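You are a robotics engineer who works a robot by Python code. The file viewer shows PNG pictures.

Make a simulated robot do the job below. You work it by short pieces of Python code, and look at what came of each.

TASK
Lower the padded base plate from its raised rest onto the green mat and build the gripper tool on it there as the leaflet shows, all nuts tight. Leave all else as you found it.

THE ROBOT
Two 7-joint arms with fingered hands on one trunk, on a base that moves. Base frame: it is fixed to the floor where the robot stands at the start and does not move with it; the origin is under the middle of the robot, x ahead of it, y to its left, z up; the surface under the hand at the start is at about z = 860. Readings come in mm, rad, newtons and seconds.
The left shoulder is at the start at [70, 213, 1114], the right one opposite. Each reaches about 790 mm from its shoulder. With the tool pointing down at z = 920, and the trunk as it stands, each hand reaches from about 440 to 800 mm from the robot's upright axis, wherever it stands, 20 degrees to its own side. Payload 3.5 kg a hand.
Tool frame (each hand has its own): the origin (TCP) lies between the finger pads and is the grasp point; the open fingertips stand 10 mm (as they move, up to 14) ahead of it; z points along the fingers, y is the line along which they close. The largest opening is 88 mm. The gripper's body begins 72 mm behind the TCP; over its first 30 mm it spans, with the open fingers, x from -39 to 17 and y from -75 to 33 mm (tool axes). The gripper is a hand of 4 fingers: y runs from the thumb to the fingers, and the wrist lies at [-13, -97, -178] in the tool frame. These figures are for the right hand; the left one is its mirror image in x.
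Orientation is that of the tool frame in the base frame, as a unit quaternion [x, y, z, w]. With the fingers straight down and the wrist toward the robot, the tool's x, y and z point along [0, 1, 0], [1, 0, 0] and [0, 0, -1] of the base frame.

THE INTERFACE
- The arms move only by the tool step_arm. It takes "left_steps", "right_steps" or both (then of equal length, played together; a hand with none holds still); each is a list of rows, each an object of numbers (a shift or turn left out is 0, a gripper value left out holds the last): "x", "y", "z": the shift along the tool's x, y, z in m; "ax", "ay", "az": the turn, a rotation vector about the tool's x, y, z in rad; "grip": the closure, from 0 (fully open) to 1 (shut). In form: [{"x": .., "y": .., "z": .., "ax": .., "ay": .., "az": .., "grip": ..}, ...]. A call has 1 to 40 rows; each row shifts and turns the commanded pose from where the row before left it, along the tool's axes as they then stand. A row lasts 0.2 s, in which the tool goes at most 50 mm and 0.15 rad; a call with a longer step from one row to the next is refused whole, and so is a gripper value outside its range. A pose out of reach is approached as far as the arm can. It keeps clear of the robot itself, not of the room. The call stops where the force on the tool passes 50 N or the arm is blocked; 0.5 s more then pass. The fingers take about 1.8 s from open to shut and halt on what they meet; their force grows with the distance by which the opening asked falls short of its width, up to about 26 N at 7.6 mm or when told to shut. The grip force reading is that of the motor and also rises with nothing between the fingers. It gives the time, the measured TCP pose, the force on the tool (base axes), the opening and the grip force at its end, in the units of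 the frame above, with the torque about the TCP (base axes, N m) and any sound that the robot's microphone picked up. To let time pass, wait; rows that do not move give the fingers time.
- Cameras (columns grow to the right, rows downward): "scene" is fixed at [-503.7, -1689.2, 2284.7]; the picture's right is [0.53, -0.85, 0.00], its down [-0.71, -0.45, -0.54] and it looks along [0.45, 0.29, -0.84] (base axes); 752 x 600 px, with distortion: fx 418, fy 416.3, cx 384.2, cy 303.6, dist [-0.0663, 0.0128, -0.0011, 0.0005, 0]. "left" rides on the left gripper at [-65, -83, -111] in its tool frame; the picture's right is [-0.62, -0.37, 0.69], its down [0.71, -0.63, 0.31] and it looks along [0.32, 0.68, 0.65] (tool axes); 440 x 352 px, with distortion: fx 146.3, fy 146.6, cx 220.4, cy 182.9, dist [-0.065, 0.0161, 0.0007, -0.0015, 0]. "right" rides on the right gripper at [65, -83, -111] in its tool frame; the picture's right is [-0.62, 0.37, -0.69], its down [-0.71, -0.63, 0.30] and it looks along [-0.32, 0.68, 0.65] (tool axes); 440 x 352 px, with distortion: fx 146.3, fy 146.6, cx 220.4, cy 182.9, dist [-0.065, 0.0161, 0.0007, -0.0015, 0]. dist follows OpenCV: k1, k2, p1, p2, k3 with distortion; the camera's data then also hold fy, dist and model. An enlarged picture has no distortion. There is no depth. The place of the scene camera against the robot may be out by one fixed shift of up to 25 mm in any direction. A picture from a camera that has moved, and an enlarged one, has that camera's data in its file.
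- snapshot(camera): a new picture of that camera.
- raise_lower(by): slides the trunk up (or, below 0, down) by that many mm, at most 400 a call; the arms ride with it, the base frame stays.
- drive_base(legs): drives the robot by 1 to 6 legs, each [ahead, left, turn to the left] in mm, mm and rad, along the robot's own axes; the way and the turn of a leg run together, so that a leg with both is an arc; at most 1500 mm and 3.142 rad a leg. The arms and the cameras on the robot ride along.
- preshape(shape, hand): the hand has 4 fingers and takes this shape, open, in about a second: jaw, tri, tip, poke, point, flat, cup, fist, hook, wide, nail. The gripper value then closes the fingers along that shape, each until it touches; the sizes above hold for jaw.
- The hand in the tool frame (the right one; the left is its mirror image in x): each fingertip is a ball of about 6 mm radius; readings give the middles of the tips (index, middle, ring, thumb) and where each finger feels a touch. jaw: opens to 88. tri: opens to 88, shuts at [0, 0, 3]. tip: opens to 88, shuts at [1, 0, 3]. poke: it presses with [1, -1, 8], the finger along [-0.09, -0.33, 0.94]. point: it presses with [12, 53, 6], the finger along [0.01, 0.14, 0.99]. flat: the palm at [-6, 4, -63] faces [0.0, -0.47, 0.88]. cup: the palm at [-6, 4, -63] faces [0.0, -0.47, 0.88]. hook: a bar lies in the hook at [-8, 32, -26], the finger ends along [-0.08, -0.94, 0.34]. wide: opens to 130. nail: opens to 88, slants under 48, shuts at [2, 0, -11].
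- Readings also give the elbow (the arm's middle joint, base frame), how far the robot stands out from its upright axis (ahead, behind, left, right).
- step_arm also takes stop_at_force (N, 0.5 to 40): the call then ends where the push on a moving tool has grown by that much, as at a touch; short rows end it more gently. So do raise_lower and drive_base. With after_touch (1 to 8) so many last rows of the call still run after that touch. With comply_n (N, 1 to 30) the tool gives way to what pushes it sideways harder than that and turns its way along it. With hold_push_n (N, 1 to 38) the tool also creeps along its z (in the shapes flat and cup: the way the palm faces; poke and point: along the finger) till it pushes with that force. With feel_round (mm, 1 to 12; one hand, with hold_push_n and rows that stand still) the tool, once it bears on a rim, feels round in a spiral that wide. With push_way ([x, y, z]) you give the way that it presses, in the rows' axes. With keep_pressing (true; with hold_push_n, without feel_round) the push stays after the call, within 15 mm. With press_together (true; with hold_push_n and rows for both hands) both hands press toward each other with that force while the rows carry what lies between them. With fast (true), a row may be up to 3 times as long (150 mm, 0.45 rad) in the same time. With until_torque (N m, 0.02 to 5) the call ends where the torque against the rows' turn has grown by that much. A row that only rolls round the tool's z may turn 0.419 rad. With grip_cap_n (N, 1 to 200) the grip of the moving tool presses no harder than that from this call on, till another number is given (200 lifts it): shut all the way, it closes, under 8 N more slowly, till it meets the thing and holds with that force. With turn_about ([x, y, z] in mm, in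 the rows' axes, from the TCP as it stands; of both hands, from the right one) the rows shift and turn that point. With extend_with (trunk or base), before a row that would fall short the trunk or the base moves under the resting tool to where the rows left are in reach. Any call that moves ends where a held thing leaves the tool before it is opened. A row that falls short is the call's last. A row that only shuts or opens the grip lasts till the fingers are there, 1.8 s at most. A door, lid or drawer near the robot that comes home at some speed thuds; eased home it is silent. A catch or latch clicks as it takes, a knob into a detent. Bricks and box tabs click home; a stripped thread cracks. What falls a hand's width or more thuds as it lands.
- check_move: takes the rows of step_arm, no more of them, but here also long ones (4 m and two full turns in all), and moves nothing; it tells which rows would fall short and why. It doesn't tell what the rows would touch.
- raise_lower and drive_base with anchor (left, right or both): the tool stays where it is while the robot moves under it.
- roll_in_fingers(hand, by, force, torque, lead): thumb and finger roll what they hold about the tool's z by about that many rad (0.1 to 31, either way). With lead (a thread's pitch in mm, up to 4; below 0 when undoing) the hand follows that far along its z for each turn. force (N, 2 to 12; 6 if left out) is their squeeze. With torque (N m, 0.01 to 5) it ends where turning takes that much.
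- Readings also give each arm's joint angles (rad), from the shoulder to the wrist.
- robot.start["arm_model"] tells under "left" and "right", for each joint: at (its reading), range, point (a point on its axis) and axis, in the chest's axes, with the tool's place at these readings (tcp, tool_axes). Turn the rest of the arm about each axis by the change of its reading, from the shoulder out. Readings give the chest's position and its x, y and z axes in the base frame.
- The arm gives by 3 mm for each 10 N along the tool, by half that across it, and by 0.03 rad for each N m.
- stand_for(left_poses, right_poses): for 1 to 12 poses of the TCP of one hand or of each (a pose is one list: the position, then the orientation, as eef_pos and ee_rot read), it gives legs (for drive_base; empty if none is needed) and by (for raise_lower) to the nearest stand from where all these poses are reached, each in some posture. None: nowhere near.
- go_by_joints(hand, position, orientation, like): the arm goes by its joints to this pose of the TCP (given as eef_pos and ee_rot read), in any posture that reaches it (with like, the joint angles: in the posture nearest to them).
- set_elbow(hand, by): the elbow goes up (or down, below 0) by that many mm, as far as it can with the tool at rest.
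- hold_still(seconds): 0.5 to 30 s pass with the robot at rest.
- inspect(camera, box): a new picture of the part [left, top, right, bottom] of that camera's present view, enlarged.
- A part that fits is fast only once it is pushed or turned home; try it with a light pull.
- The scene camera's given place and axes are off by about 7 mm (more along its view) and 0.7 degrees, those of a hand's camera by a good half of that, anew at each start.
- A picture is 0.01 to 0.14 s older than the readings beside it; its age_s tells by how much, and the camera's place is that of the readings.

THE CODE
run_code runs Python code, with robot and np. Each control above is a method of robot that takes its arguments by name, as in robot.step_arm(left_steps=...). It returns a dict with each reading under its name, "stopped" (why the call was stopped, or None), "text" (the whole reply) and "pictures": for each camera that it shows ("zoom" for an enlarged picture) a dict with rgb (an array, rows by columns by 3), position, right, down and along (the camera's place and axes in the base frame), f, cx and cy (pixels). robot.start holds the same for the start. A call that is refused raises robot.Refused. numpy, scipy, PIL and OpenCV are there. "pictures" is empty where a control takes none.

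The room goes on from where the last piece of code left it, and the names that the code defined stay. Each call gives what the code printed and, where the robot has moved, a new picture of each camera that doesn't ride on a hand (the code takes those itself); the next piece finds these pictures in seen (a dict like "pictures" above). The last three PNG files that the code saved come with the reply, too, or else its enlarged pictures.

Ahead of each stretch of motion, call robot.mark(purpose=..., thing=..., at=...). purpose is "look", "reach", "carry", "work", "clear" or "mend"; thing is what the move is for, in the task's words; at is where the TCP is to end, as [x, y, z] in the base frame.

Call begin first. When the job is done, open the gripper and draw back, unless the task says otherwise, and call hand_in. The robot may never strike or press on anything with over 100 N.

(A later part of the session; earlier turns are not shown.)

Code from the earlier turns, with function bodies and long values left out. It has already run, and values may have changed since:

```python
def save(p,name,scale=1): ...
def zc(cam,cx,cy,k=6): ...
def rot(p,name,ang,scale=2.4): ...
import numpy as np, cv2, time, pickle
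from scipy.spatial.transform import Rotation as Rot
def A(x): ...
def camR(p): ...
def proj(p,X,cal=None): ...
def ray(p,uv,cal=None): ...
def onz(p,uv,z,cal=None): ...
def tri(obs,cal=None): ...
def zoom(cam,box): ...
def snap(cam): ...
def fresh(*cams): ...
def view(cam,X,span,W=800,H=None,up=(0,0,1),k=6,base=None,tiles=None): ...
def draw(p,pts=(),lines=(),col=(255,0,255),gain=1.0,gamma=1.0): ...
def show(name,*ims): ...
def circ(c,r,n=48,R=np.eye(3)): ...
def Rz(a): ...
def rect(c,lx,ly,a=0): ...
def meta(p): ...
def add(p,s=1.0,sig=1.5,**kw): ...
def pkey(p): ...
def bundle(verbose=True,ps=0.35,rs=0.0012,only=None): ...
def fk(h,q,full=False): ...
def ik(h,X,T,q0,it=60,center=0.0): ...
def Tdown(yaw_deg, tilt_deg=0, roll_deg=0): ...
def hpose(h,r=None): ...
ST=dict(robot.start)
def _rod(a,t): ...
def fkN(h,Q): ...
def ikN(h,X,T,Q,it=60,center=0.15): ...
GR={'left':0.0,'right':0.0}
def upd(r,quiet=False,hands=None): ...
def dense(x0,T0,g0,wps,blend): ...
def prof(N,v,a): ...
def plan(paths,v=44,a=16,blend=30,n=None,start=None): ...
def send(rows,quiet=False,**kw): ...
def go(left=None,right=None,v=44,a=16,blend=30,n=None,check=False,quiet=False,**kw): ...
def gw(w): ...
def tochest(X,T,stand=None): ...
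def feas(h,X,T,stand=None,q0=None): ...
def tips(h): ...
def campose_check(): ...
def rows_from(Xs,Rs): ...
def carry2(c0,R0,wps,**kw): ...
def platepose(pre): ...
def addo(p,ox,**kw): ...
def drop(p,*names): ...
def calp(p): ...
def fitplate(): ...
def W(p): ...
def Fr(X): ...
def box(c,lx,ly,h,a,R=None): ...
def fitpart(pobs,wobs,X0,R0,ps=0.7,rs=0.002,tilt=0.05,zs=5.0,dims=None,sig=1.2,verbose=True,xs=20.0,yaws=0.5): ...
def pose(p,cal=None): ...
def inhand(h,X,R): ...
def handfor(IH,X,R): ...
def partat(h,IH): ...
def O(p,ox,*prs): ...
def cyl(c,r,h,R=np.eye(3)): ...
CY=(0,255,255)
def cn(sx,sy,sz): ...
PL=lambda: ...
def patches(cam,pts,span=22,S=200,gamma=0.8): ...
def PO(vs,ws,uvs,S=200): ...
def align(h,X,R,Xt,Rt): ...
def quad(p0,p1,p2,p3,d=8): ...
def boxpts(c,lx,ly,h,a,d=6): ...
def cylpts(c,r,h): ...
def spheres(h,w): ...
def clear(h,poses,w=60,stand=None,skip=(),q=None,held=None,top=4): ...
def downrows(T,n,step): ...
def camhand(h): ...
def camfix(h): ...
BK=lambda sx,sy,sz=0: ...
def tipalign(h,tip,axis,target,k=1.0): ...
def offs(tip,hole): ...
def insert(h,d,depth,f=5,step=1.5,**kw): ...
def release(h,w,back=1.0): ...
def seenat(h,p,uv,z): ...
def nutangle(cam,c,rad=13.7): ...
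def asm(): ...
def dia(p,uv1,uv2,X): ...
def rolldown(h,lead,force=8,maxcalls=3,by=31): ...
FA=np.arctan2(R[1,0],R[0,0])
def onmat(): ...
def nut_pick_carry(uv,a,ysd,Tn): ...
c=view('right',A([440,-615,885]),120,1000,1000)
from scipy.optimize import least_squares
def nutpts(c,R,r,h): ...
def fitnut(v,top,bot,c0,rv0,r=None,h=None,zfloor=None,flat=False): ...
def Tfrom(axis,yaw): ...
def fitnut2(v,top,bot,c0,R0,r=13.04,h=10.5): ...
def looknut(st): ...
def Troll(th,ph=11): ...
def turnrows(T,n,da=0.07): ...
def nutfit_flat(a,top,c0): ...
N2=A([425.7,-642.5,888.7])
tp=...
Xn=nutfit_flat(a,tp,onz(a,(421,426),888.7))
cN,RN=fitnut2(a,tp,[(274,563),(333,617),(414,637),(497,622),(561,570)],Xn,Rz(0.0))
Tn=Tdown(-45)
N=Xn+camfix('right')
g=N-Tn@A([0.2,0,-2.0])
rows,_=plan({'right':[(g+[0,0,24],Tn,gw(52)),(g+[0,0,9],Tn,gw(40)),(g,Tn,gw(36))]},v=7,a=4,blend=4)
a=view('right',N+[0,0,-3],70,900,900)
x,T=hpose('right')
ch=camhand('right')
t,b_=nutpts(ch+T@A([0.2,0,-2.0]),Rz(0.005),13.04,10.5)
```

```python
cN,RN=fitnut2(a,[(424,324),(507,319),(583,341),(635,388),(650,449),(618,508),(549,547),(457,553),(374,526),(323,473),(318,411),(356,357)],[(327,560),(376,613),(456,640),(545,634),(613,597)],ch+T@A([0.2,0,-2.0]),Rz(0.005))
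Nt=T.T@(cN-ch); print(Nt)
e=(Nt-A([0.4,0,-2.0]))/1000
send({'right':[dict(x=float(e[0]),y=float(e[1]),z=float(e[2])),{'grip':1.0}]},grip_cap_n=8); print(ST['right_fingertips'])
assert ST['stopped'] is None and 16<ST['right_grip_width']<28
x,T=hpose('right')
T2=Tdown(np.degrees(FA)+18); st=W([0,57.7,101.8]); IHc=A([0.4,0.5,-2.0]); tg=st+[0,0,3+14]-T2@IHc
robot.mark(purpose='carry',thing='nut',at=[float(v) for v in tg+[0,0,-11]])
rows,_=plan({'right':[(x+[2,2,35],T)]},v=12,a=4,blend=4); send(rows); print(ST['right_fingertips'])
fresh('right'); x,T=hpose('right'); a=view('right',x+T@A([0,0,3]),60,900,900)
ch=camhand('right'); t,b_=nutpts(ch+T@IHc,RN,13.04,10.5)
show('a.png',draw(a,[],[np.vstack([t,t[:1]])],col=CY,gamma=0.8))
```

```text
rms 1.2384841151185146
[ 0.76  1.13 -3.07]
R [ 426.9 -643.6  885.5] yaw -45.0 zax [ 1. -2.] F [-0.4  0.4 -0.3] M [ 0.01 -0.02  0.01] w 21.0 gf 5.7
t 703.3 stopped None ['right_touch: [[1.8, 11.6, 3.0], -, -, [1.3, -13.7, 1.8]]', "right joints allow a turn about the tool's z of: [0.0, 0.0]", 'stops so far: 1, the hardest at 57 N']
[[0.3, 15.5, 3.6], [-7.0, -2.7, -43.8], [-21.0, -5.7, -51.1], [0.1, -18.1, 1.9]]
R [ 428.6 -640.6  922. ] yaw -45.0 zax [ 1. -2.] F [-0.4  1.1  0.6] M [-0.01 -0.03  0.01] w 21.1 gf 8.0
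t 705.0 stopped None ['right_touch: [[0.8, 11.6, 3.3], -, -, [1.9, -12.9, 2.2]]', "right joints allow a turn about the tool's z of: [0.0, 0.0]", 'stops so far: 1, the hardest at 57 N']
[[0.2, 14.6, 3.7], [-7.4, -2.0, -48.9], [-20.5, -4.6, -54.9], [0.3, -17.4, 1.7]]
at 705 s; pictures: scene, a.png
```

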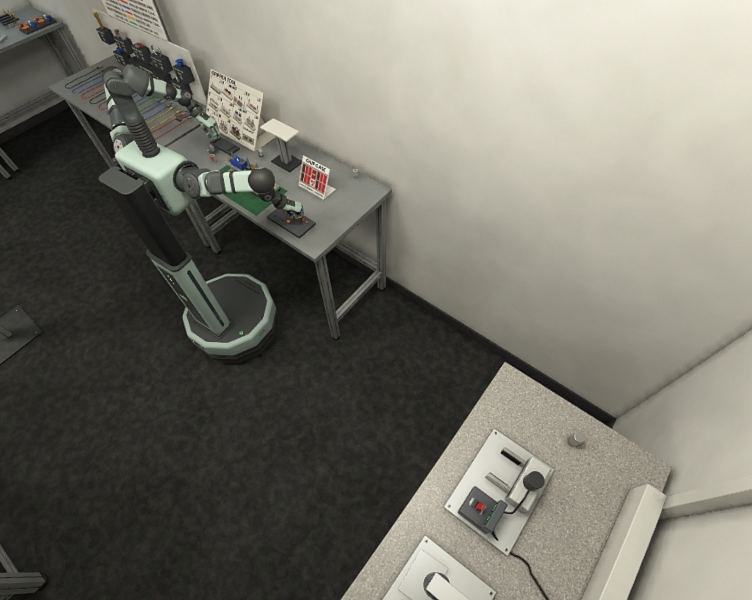

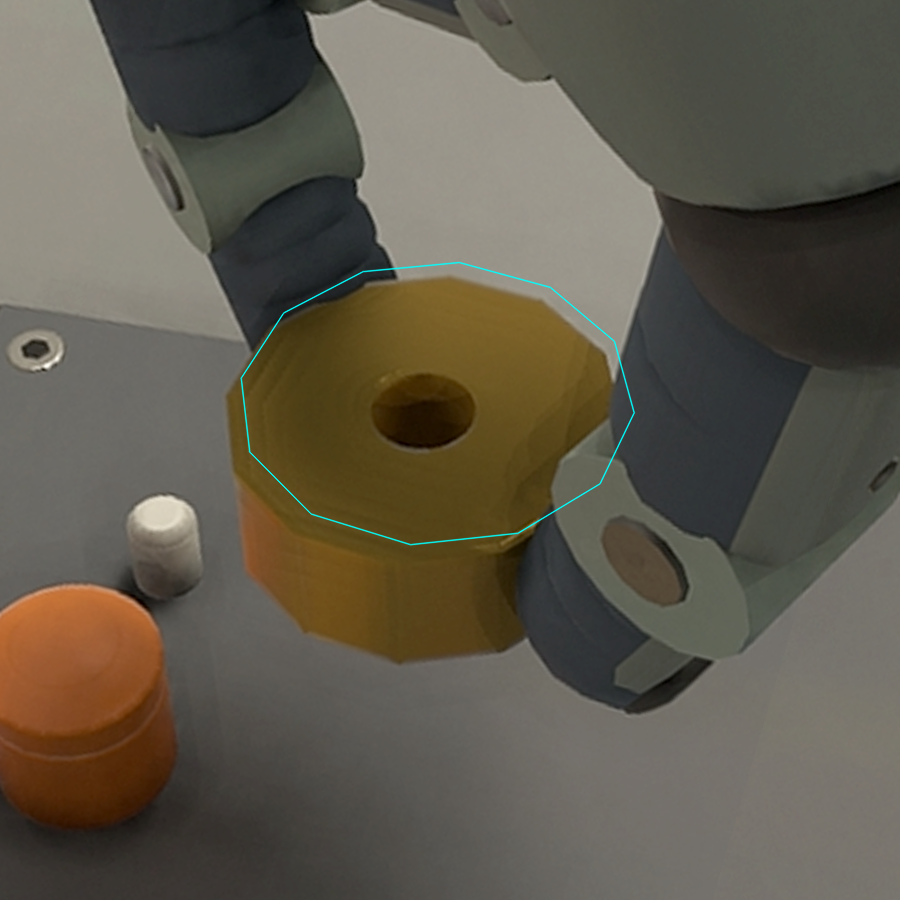

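```python
IHc=A([1.6,0.0,-2.0]); tg=st+[0,0,3+14]-T2@IHc
RP=[([500,-575,965],Tdown(-35)),([565,-430,1050],Tdown(-10)),([560,-300,1068],Tdown(6)),(tg+[3,-12,45],T2),(tg+[0,0,22],T2),(tg,T2)]
rows,P=plan({'right':RP},v=32,a=6,blend=22); clear('right',P['right'],28,held=cylpts([0,0,12],13,14)); print(tg,len(rows['right']))
send(rows); print(ST['right_fingertips'])
a,b=looknut(st)
```

```text
right rows 23 joint margin 0.09 [('blue', (12, 'held', 23)), ('blackb', (16, 'held', 17)), ('top', (45, 'held', 23)), ('sL', (50, 'held', 23))]
[ 535.15 -196.54 1008.6 ] 23
R [ 535.  -194.6 1006.8] yaw 14.2 zax [-2. -3.] F [-0.1 -0.1 -0.6] M [-0.01  0.    0.  ] w 21.1 gf 7.9
t 710.5 stopped None ['right_touch: [[1.7, 11.9, 3.5], -, -, [3.8, -12.9, 2.5]]', "right joints allow a turn about the tool's z of: [0.524, -3.142]", 'stops so far: 1, the hardest at 57 N']
[[0.8, 15.2, 2.9], [-7.4, -2.0, -48.9], [-20.5, -4.6, -54.9], [1.2, -17.1, 1.8]]
at 711 s; pictures: scene, a.png
```

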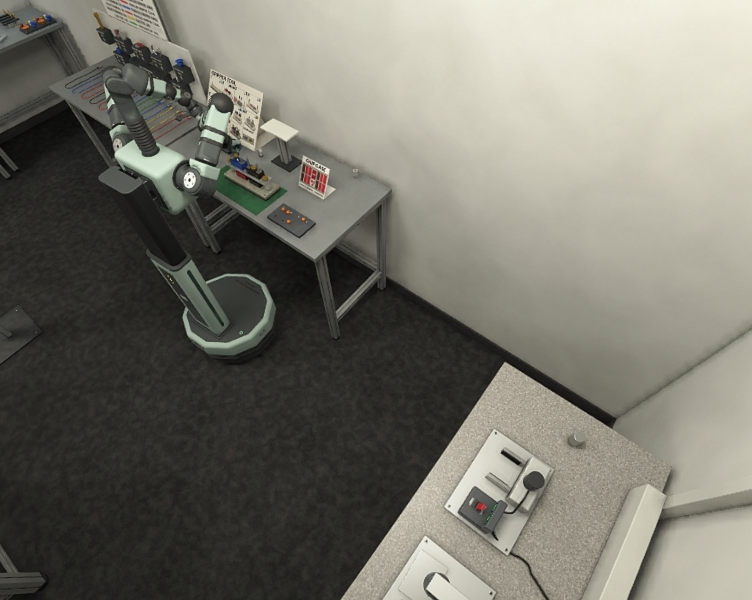

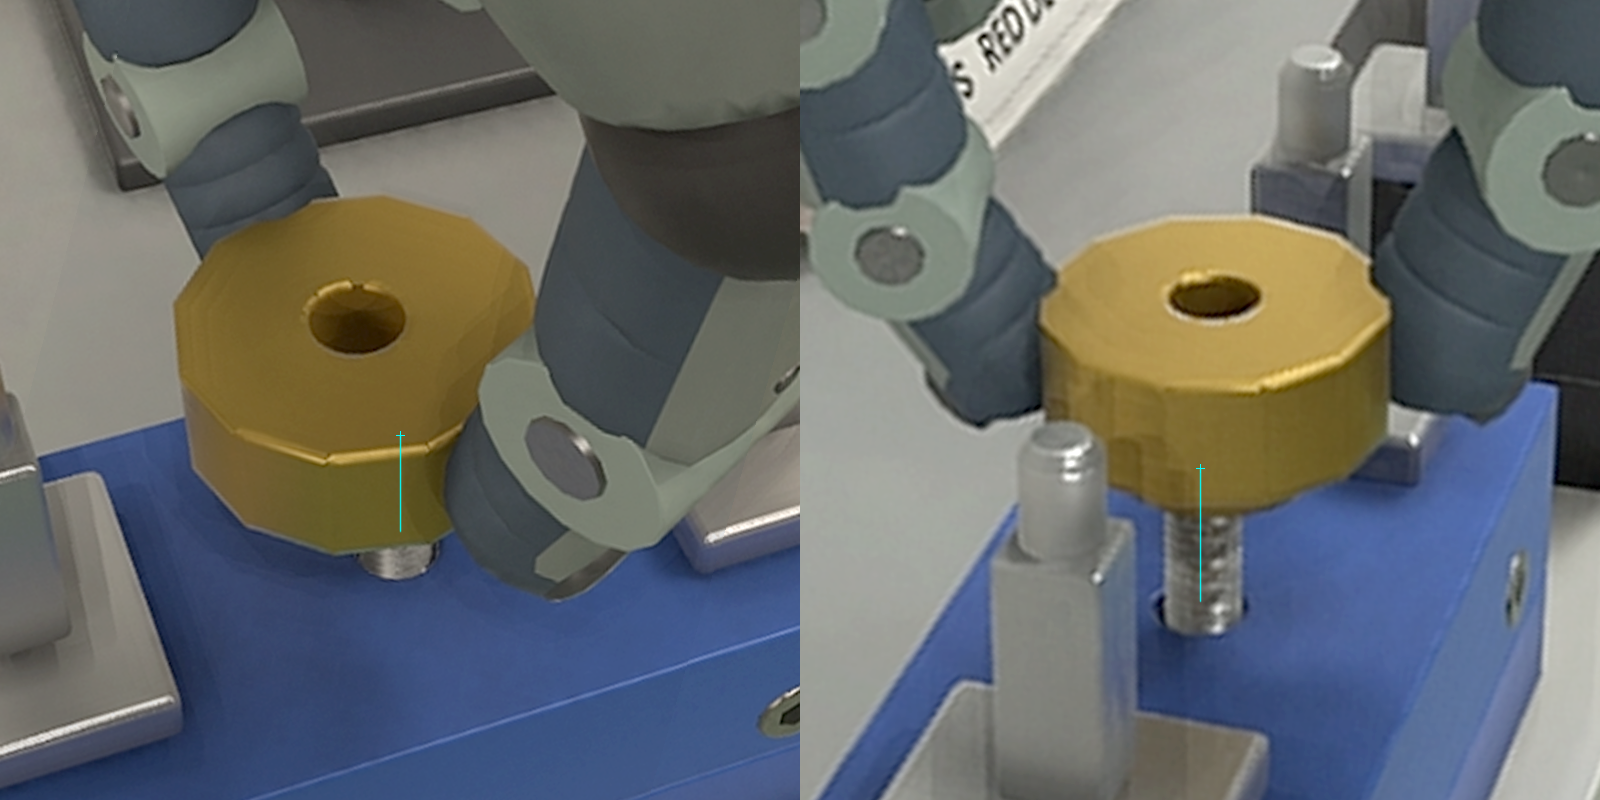

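```python
d=offs([(a,(356,318)),(b,(414,296))],[(a,(396,548)),(b,(404,609))])
insert('right',d,14,f=3,step=1.0)
a,b=looknut(st)
```

```text
tip [ -2.51  61.89 119.05] hole [-0.76 58.36 89.36] miss [0.24 0.24] [0.33 0.33] offset [  1.51  -3.64 -29.69]
R [ 537.9 -199.7 1003.5] yaw 14.2 zax [-2. -3.] F [ 1.1  1.1 -0.2] M [-0.01 -0.02 -0.01] w 19.9 gf 8.4
t 713.1 stopped stopped in row 10 (right hand): the force on the tool changed by as much as was asked; the commanded pose now lies on the row's line, as far along as the tool got ['right_touch: [[1.1, 9.6, 2.6], -, -, [2.2, -12.0, 2.1]]', "right joints allow a turn about the tool's z of: [0.698, -3.142]", 'stops so far: 1, the hardest at 57 N', "stopped in row 10 (right hand): the force on the tool changed by as much as was asked; the commanded pose now lies on the row's line, as far along as the tool got"]
sank [-2.9  5.1  3.3]
at 713 s; pictures: scene, a.png
```

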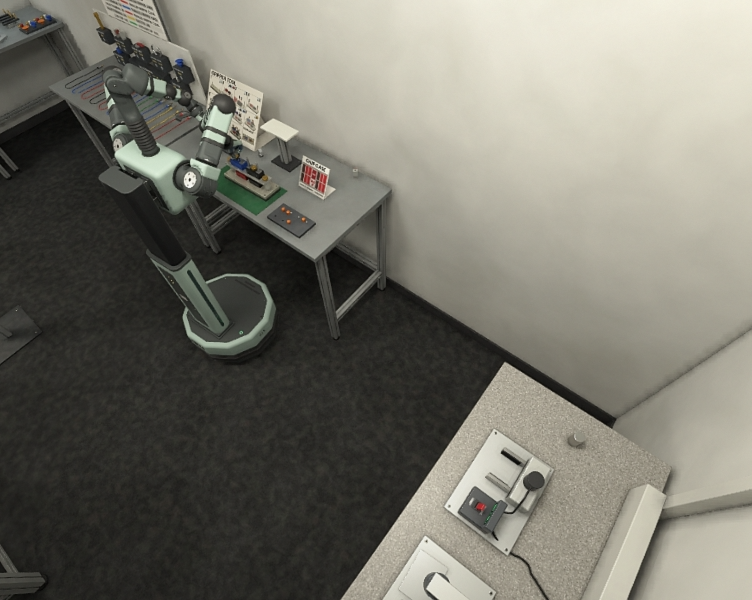

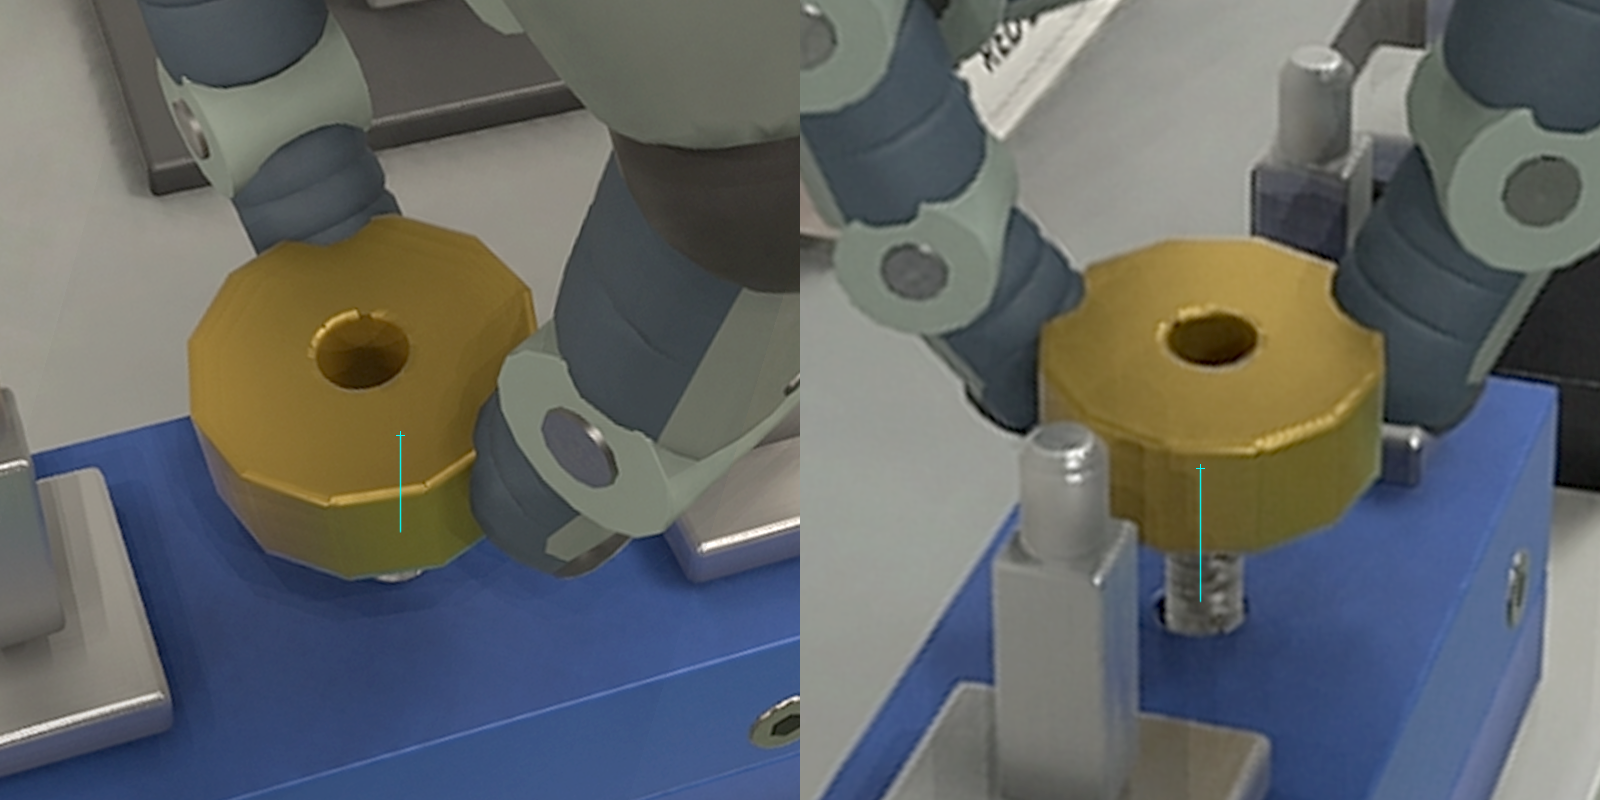

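```python
def fitnutS(obs,c0,R0,r=13.04,h=10.5):
    def unp(q): return q[:3],Rot.from_rotvec(q[3:6]).as_matrix()@R0
    def res(q):
        c_,R=unp(q); t,b=nutpts(c_,R,r,h); o=[]
        for i,(v,top,bot,hole) in enumerate(obs):
            sh=q[6:9]*(1 if i==0 else -1)*(len(obs)>1)
            pt=proj(v,t+sh); pb=proj(v,b+sh)
            for u in top: d=pt-A(u); o+=list(d[np.argmin((d**2).sum(1))])
            for u in bot: d=pb-A(u); o+=list(d[np.argmin((d**2).sum(1))])
            if hole is not None: o+=list(proj(v,A([c_+sh]))[0]-A(hole))
        return o+list(q[6:9]*3.0)
    best=min((least_squares(res,[*c0,*(R0[:,2]*s),0,0,0]) for s in np.radians([0,8,-8,15])),key=lambda z:z.cost)
    c_,R=unp(best.x); print('rms',np.sqrt(2*best.cost/len(best.fun)),best.x[6:9]); return c_,R
Xn,_=tri([(a,(362,351)),(b,(412,336))])
cN,RN=fitnutS([(a,[(393,216),(474,236),(530,290),(426,488),(329,503),(241,475),(194,415),(189,340),(228,273)],[(216,501),(263,556),(348,579),(436,563)],(362,351)),
 (b,[(365,241),(452,239),(525,263),(582,335),(541,423),(456,451),(243,329),(292,270)],[(381,551),(461,549),(536,520),(580,478)],(412,336))],Xn,Rot.from_rotvec([-0.25,0,0]).as_matrix())
print(Fr(cN),RN[:,2],np.degrees(np.arccos(RN[2,2])),'collar centre',Fr(cN-RN[:,2]*14.2))
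x,T=hpose('right'); print(T.T@(cN-camhand('right')),T.T@RN[:,2]); print(Fr(onz(b,(404,609),W([0,0,89.4])[2])))
print('earlier look at studs: stud top')
```

```text
rms 5.064608306725581 [0.13 2.81 0.56]
[ -0.25  57.97 112.  ] [-0.03  0.13  0.99] 7.830799814773237 collar centre [ 0.23 56.1  97.94]
[ 3.8  -1.01 -1.72] [ 0.13  0.01 -0.99]
[-0.44 58.07 89.4 ]
earlier look at studs: stud top
at 713 s; pictures: none, as the robot has not moved
```

```python
def fitnut1(v,top,bot,hole,c0,r=13.04,h=10.5,axis0=(0,0,1)):
    def unp(q): return q[:3],Rot.from_rotvec([q[3],q[4],0]).as_matrix()@Rz(q[5])
    def res(q):
        c_,R=unp(q); t,b=nutpts(c_,R,r,h); o=[]; pt=proj(v,t); pb=proj(v,b)
        for u in top: d=pt-A(u); o+=list(d[np.argmin((d**2).sum(1))])
        for u in bot: d=pb-A(u); o+=list(d[np.argmin((d**2).sum(1))])
        if hole is not None: o+=list(proj(v,A([c_]))[0]-A(hole))
        return o+list((q[:3]-c0)*0.5)
    best=min((least_squares(res,[*c0,tx,ty,s]) for s in np.radians([0,8,15,23]) for tx in(-0.3,-0.1,0.1) for ty in(-0.15,0,0.15)),key=lambda z:z.cost)
    c_,R=unp(best.x); print('rms %.1f'%np.sqrt(2*best.cost/len(best.fun)),Fr(c_),R[:,2],'tilt %.1f'%np.degrees(np.arccos(R[2,2])),'collar',Fr(c_-R[:,2]*14.2)); return c_,R
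print(Fr(Xn))
c1,R1=fitnut1(a,[(393,216),(474,236),(530,290),(426,488),(329,503),(241,475),(194,415),(189,340),(228,273)],[(216,501),(263,556),(348,579),(436,563)],(362,351),Xn)
c2,R2=fitnut1(b,[(365,241),(452,239),(525,263),(582,335),(541,423),(456,451),(243,329),(292,270)],[(381,551),(461,549),(536,520),(580,478)],(412,336),Xn)
t,b_=nutpts(c1,R1,13.04,10.5); t2,b2=nutpts(c2,R2,13.04,10.5)
show('a.png',draw(a,[],[np.vstack([t,t[:1]]),np.vstack([b_,b_[:1]])],col=CY,gamma=0.7),draw(b,[],[np.vstack([t2,t2[:1]]),np.vstack([b2,b2[:1]])],col=CY,gamma=0.7))
```

```text
[ -2.27  61.31 115.26]
rms 2.1 [ -0.36  60.76 112.55] [-0.04  0.13  0.99] tilt 8.0 collar [ 0.35 58.92 98.48]
rms 6.1 [  1.09  50.77 108.72] [-0.03  0.17  0.99] tilt 9.9 collar [ 1.73 48.41 94.74]
at 713 s; pictures: a.png
```

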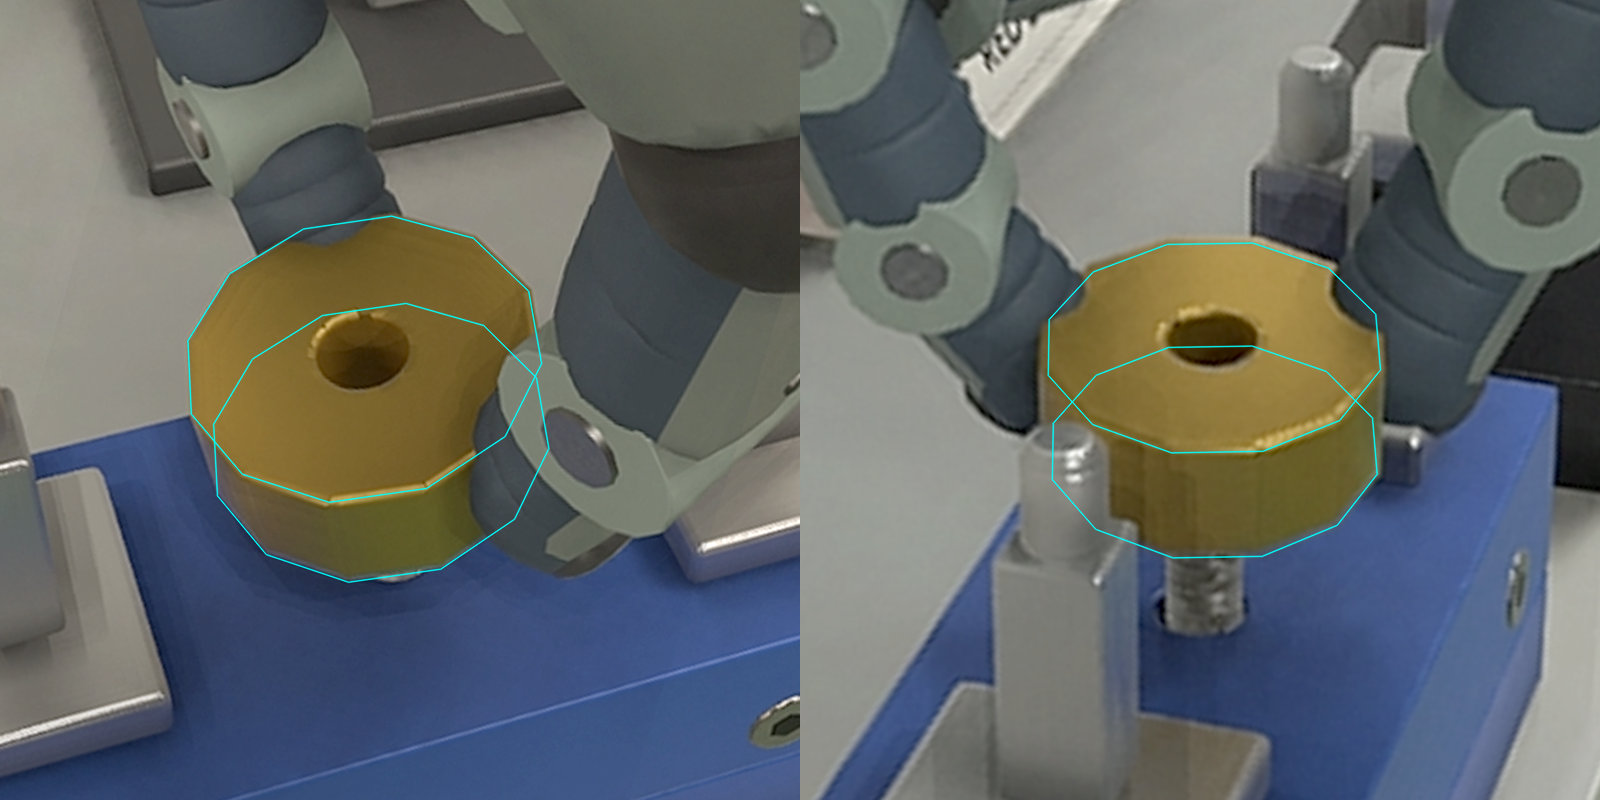

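```python
ax=A([-0.035,0.145,0.989]); ax/=np.linalg.norm(ax)
cf=camfix('right'); col=Xn-ax*14.2+cf; tgt=W([-0.76,58.36,Fr(col)[2]+1.2])+cf*[1,1,0]
xn,Tn_=tipalign('right',col,ax,tgt); print(col,tgt,xn-x)
rows,_=plan({'right':[(xn,Tn_)]},v=4,a=4,blend=1,n=4); send(rows); print(ST['right_fingertips'])
a,b=looknut(st)
```

```text
[ 534.69 -194.85  994.43] [ 535.51 -195.84  995.63] [ 1.12 -2.24  0.29]
R [ 537.1 -202.3 1002.4] yaw 14.3 zax [-37. 145.] F [1.  0.3 0.3] M [-0.01  0.   -0.02] w 15.5 gf 8.1
t 716.3 stopped None ['right_touch: [[2.0, 10.4, 3.9], -, -, [0.9, -11.2, 2.1]]', "right joints allow a turn about the tool's z of: [1.222, -3.316]", 'stops so far: 1, the hardest at 57 N']
[[0.0, 13.1, 3.0], [-7.4, -2.0, -48.9], [-20.5, -4.6, -54.9], [-0.7, -13.9, 1.8]]
at 716 s; pictures: scene, a.png
```

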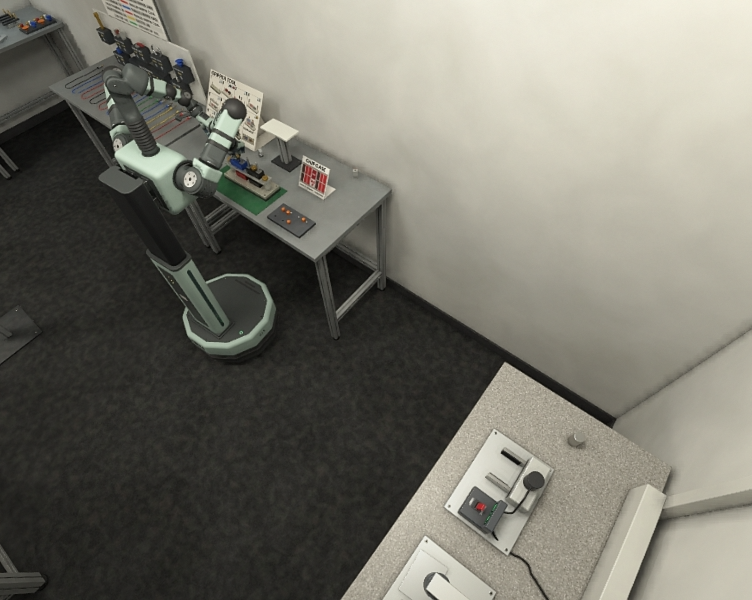

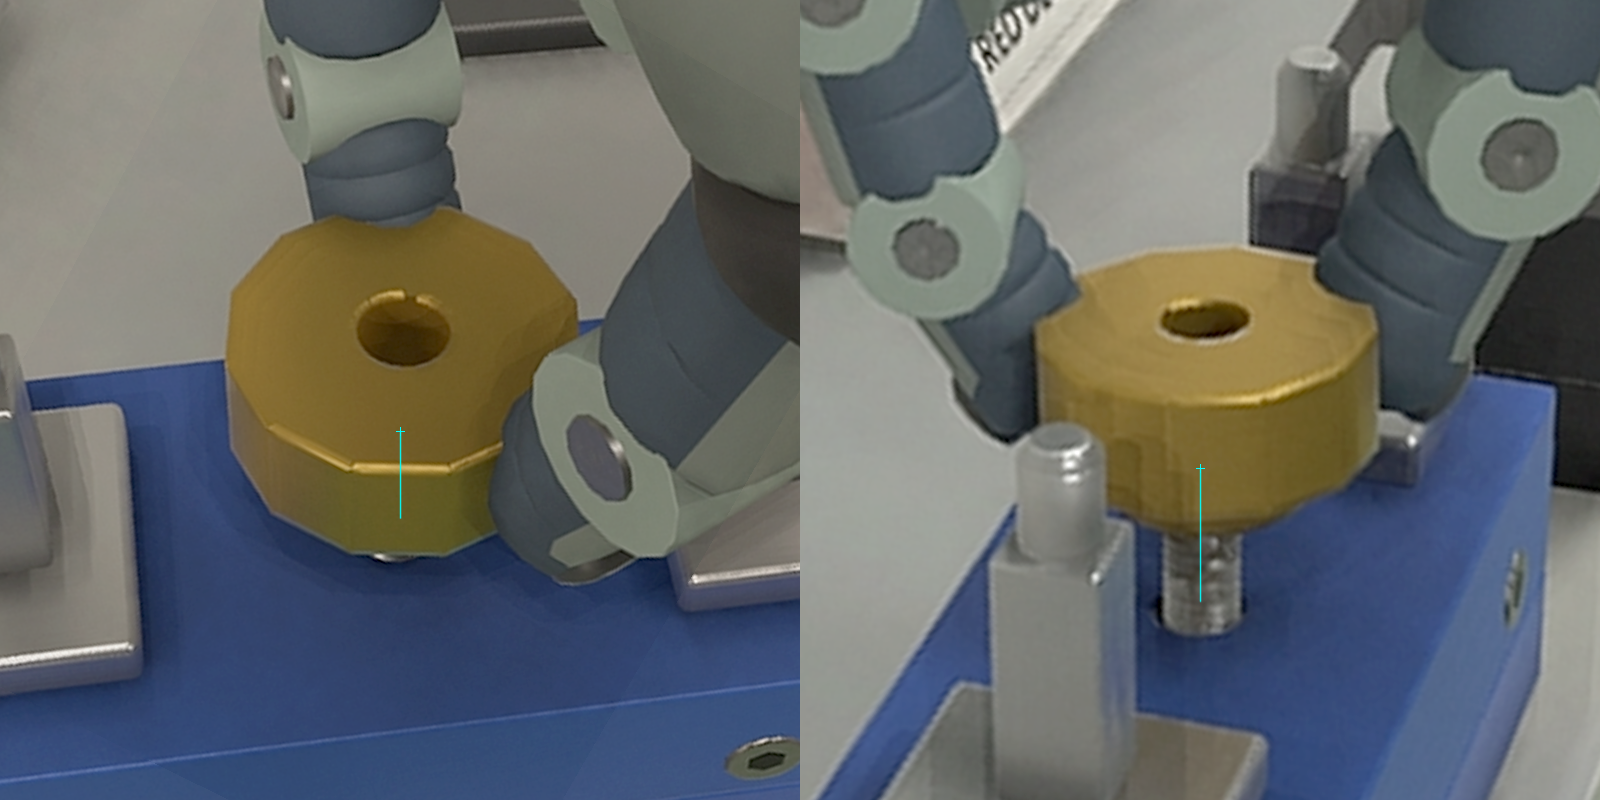

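```python
d=offs([(a,(403,331)),(b,(405,321))],[(a,(397,527)),(b,(402,609))])
x,T=hpose('right'); dd=T.T@A([d[0],d[1],-1.0])/1000
rows=[dict(x=float(dd[0]),y=float(dd[1]),z=float(dd[2]))]+downrows(T,8,1.3)
send({'right':rows},stop_at_force=3); print(x-hpose('right')[0],ST['right_fingertips'])
a,b=looknut(st)
```

```text
tip [ -0.36  57.53 114.52] hole [-0.34 57.99 89.24] miss [0.03 0.03] [0.11 0.11] offset [  0.05   0.46 -25.27]
R [ 536.9 -201.3  994.7] yaw 14.3 zax [-37. 145.] F [ 1.8 -0.6  0.3] M [-0.01 -0.04  0.  ] w 17.2 gf 7.8
t 718.5 stopped stopped in row 9 (right hand): the force on the tool changed by as much as was asked; the commanded pose now lies on the row's line, as far along as the tool got ['right_touch: [[1.1, 11.1, 3.9], -, -, [2.1, -10.3, 1.3]]', "right joints allow a turn about the tool's z of: [1.222, -3.316]", 'stops so far: 1, the hardest at 57 N', "stopped in row 9 (right hand): the force on the tool changed by as much as was asked; the commanded pose now lies on the row's line, as far along as the tool got"]
[ 0.2 -1.   7.7] [[0.6, 11.8, 2.7], [-7.4, -2.0, -48.9], [-20.5, -4.6, -54.9], [-0.5, -13.1, 2.7]]
at 719 s; pictures: scene, a.png
```

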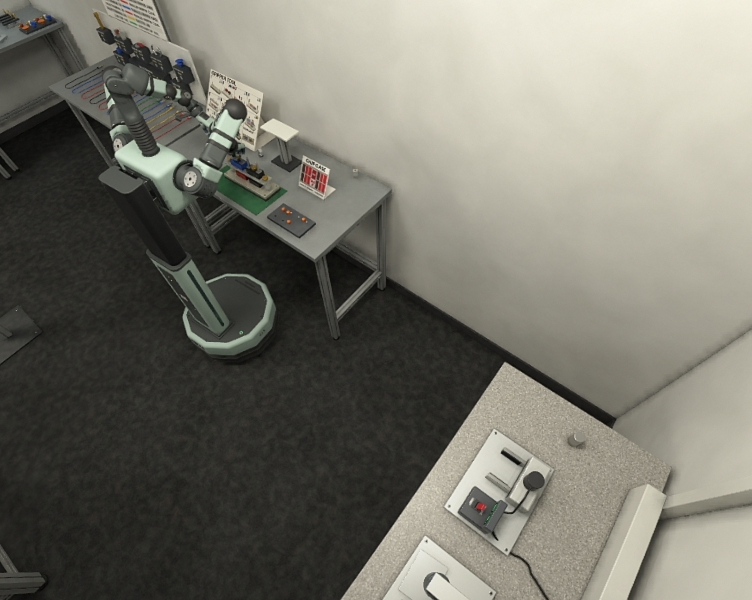

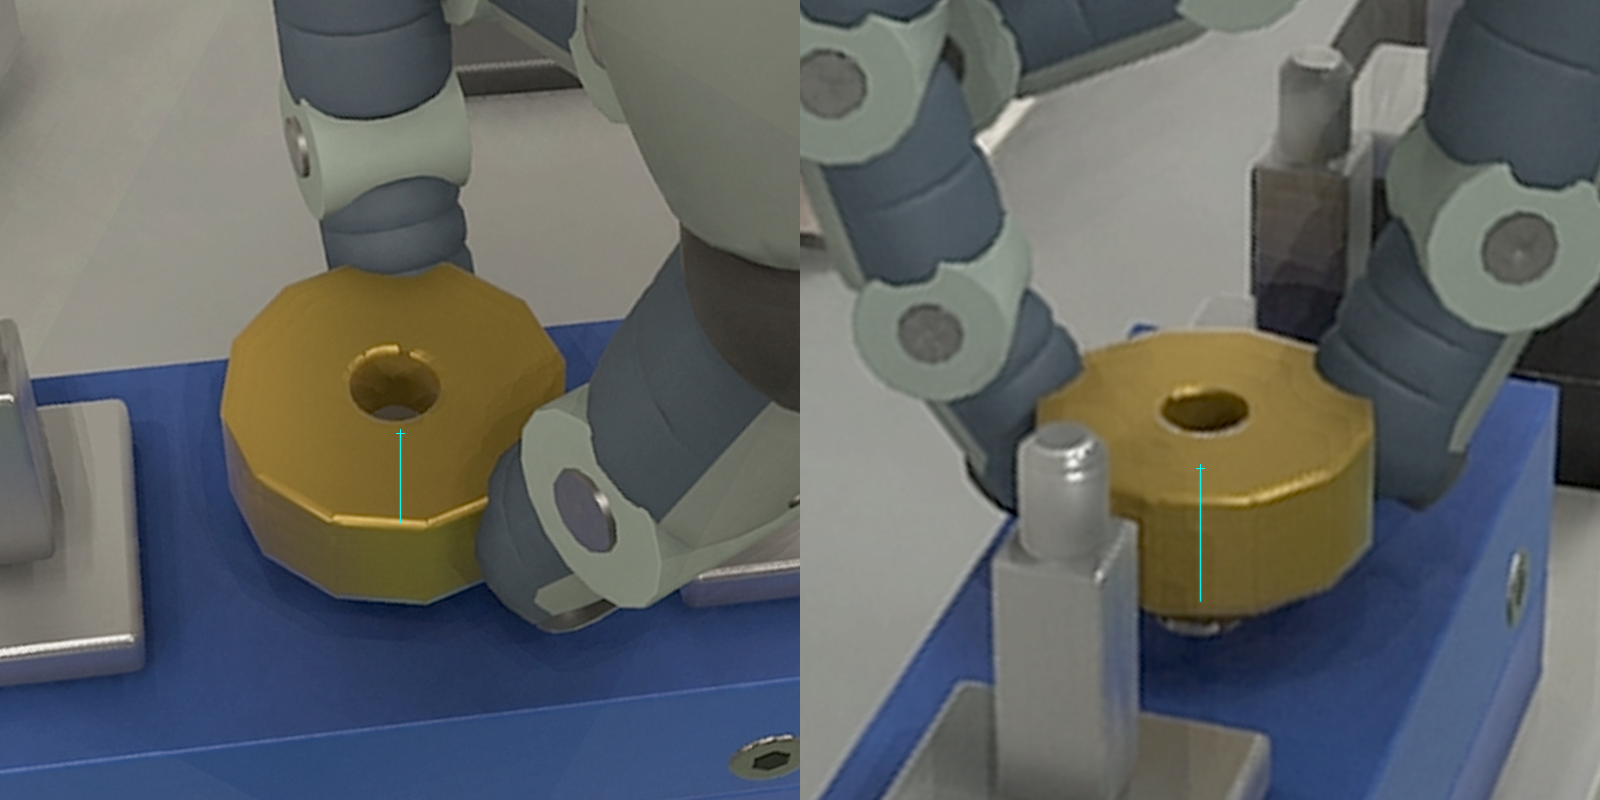

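```python
Xn,_=tri([(a,(395,386)),(b,(405,410))]); print(Fr(Xn),camfix('right'))
x,T=hpose('right'); N=Xn+camfix('right'); T2=Tdown(np.degrees(FA)+12); g=N-T2@A([0.3,0.2,-1.0])
robot.mark(purpose='work',thing='nut',at=[float(v) for v in g+[0,0,-3.5]])
rows,_=plan({'right':[(g,T2,gw(32))]},v=4,a=4,blend=1,n=4); rows['right']=[{'grip':gw(31)}]+[dict(r_,grip=gw(32)) for r_ in rows['right']]; send(rows); print(ST['right_fingertips'])
a,b=looknut(st)
```

```text
[ -0.32  58.13 107.47] [ 0.54  0.21 -0.41]
R [ 534.6 -195.7  998.5] yaw 8.6 zax [-4. -2.] F [ 0.4 -0.6 -0.1] M [-0.04 -0.01 -0.01] w 32.0 gf 0.0
t 723.6 stopped None ["right joints allow a turn about the tool's z of: [0.524, -3.142]", 'stops so far: 1, the hardest at 57 N']
[[0.7, 22.2, 3.6], [-6.9, -2.9, -40.2], [-20.9, -6.4, -47.3], [0.0, -22.8, 2.3]]
at 724 s; pictures: scene, a.png
```

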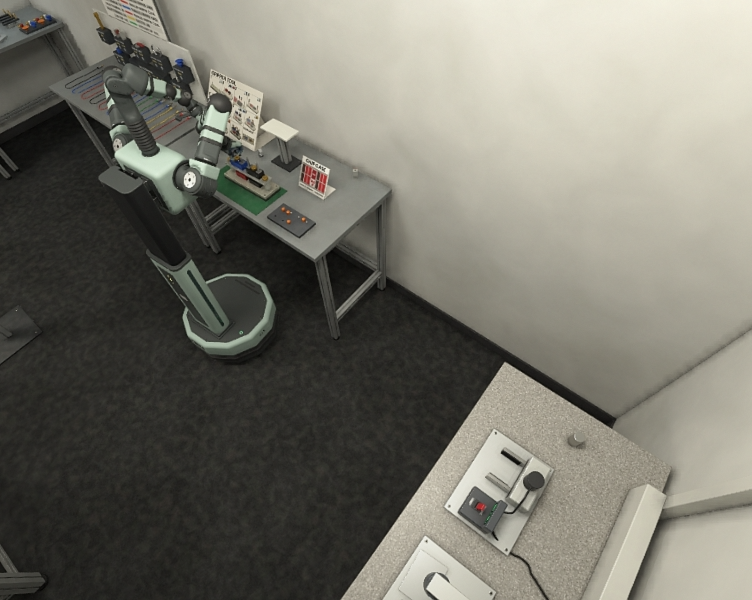

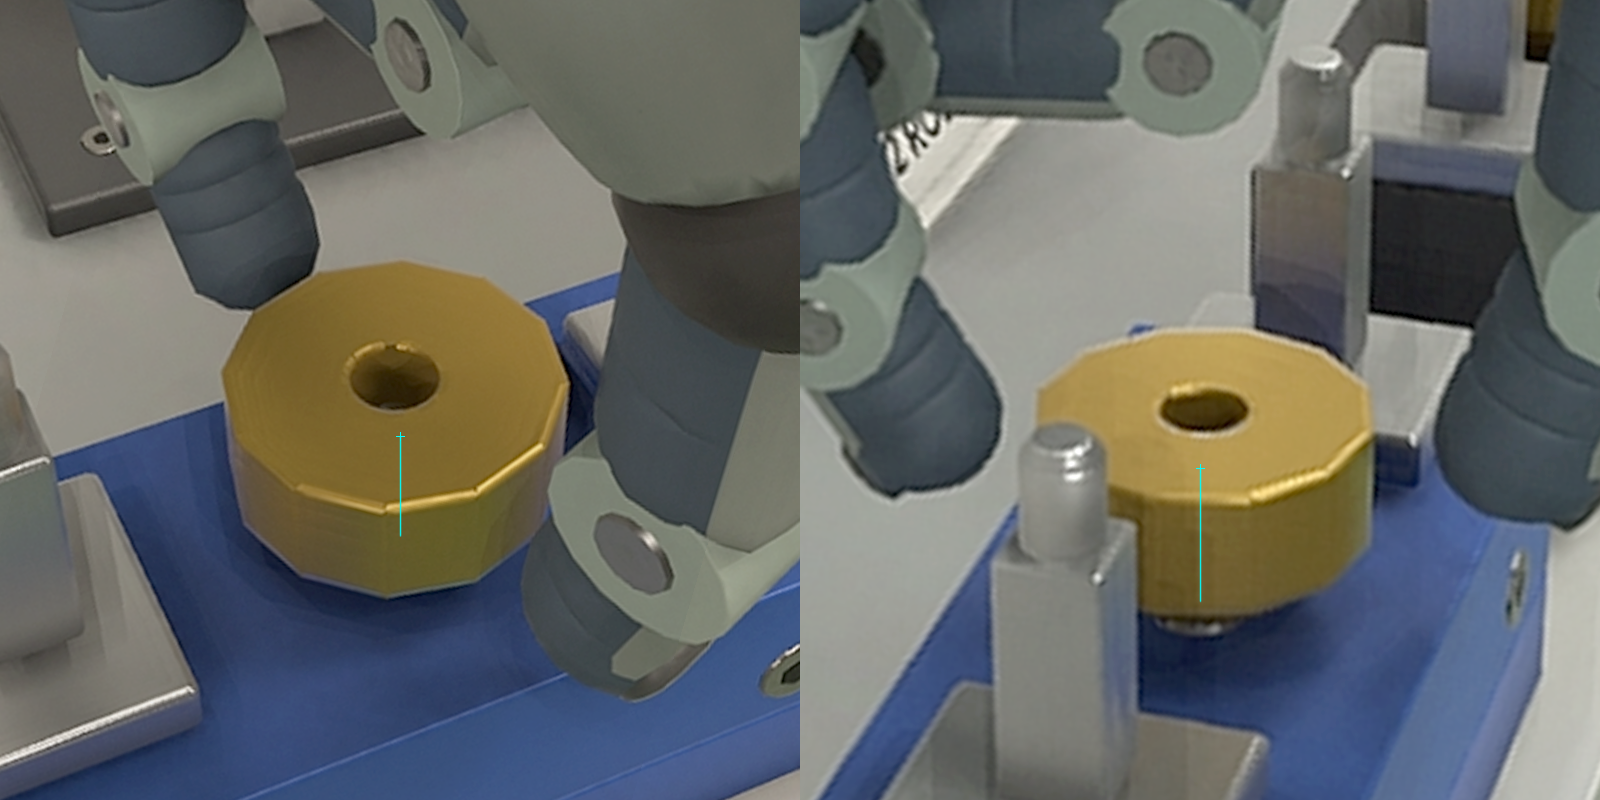

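```python
x,T=hpose('right'); Xn,_=tri([(a,(394,376)),(b,(405,410))]); print(T.T@(Xn-camhand('right')))
r=robot.roll_in_fingers(hand='right',by=26,force=6,torque=0.05,lead=1.0); upd(r); print(r['text'][-200:])
a,b=looknut(st)
```

```text
[ 1.92  0.37 -1.52]
L [ 559.4  -20.7 1034.6] yaw -78.3 zax [2. 2.] F [ 0.1 -0.2  0.1] M [ 0.01  0.03 -0.03] w 20.4 gf 0.1
R [ 534.5 -195.6  996. ] yaw 8.6 zax [-4. -2.] F [-0.1 -0.6  0.2] M [0.01 0.   0.  ] w 31.9 gf 0.0
t 777.6 stopped the twist at the wrist rose to the torque asked for ['left_mean force: [-0.12, -0.02, -0.05]', 'right_mean force: [-0.43, -0.32, 0.07]', 'stops so far: 1, the hardest at 57 N', 'fingers rolled: 19.513', 'strokes: 26', 'stopped: the twist at the wrist rose to the torque asked for']
.0, -0.002, -0.0031], [0.002, 1.0, -0.0014], [0.0031, 0.0014, 1.0]]
stops so far: 1, the hardest at 57 N
fingers rolled: 19.513
strokes: 26
stopped: the twist at the wrist rose to the torque asked for
at 778 s; pictures: scene, a.png
```

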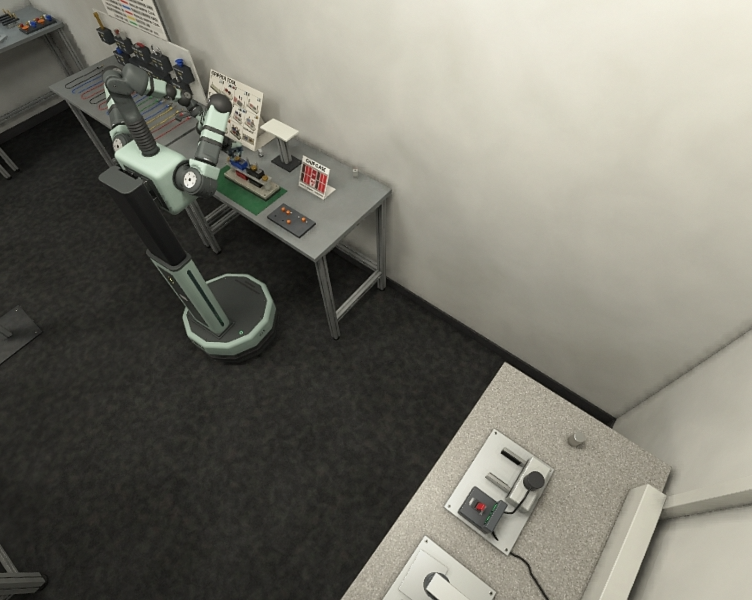

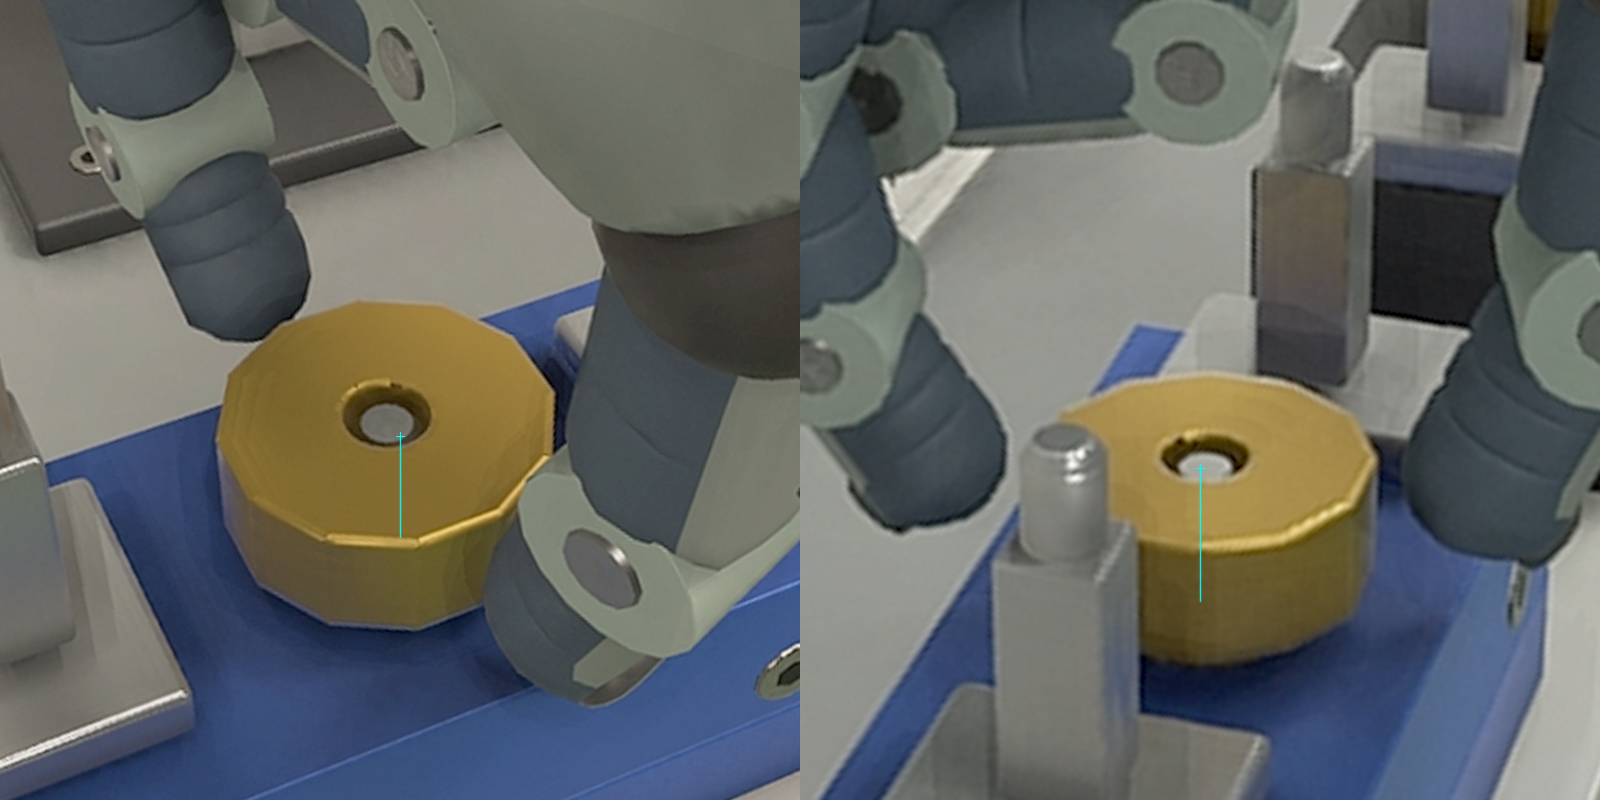

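```python
x,T=hpose('right'); Xn,_=tri([(a,(387,413)),(b,(406,456))]); print(Fr(Xn),camfix('right'))
nutfit_flat(a,[(359,302),(443,307),(513,337),(553,392),(553,456),(501,514),(418,546),(327,542),(252,504),(217,439),(230,374),(283,322)],Xn)
N=Xn+camfix('right'); T3=Tdown(np.degrees(FA)+23); g3=N+[0,0,-4.8]-T3@A([0,-1.2,3]); print(g3)
robot.mark(purpose='reach',thing='nut',at=[float(v) for v in g3])
rows,_=plan({'right':[(x+[0,0,12],T,gw(36)),(g3+[0,0,28],T3,gw(50))]},v=15,a=6,blend=6); send(rows)
upd(robot.preshape(shape='tri',hand='right'),True); GR['right']=0.0
rows,_=plan({'right':[(g3+[0,0,18],T3,gw(48)),(g3+[0,0,8],T3,gw(39)),(g3,T3,gw(35))]},v=5,a=3,blend=3); send(rows,stop_at_force=6)
print(ST['right_fingertips'])
a,b=looknut(st)
```

```text
[ -0.4   58.9  104.31] [-0.66 -0.25  0.19]
spin 11.314577242961512 r 12.906847319264934 rms 1.6376879294872917
[ 534.9  -193.62  994.5 ]
R [ 533.9 -193.8 1022.1] yaw 18.9 zax [ 8. -3.] F [-0.7 -0.2  1.1] M [0.03 0.   0.03] w 47.4 gf 0.0
t 779.5 stopped None ["right joints allow a turn about the tool's z of: [0.698, -2.967]", 'stops so far: 1, the hardest at 57 N']
R [ 535.7 -193.   993.5] yaw 19.4 zax [1. 4.] F [-1.2  0.3  0.3] M [-0.02  0.   -0.01] w 33.5 gf 0.1
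t 782.5 stopped None ["right joints allow a turn about the tool's z of: [0.698, -2.967]", 'stops so far: 1, the hardest at 57 N']
[[6.9, 22.8, 3.6], [-8.5, 22.2, 2.8], [-20.7, -6.1, -46.8], [-0.7, -23.4, 2.9]]
at 783 s; pictures: scene, a.png
```

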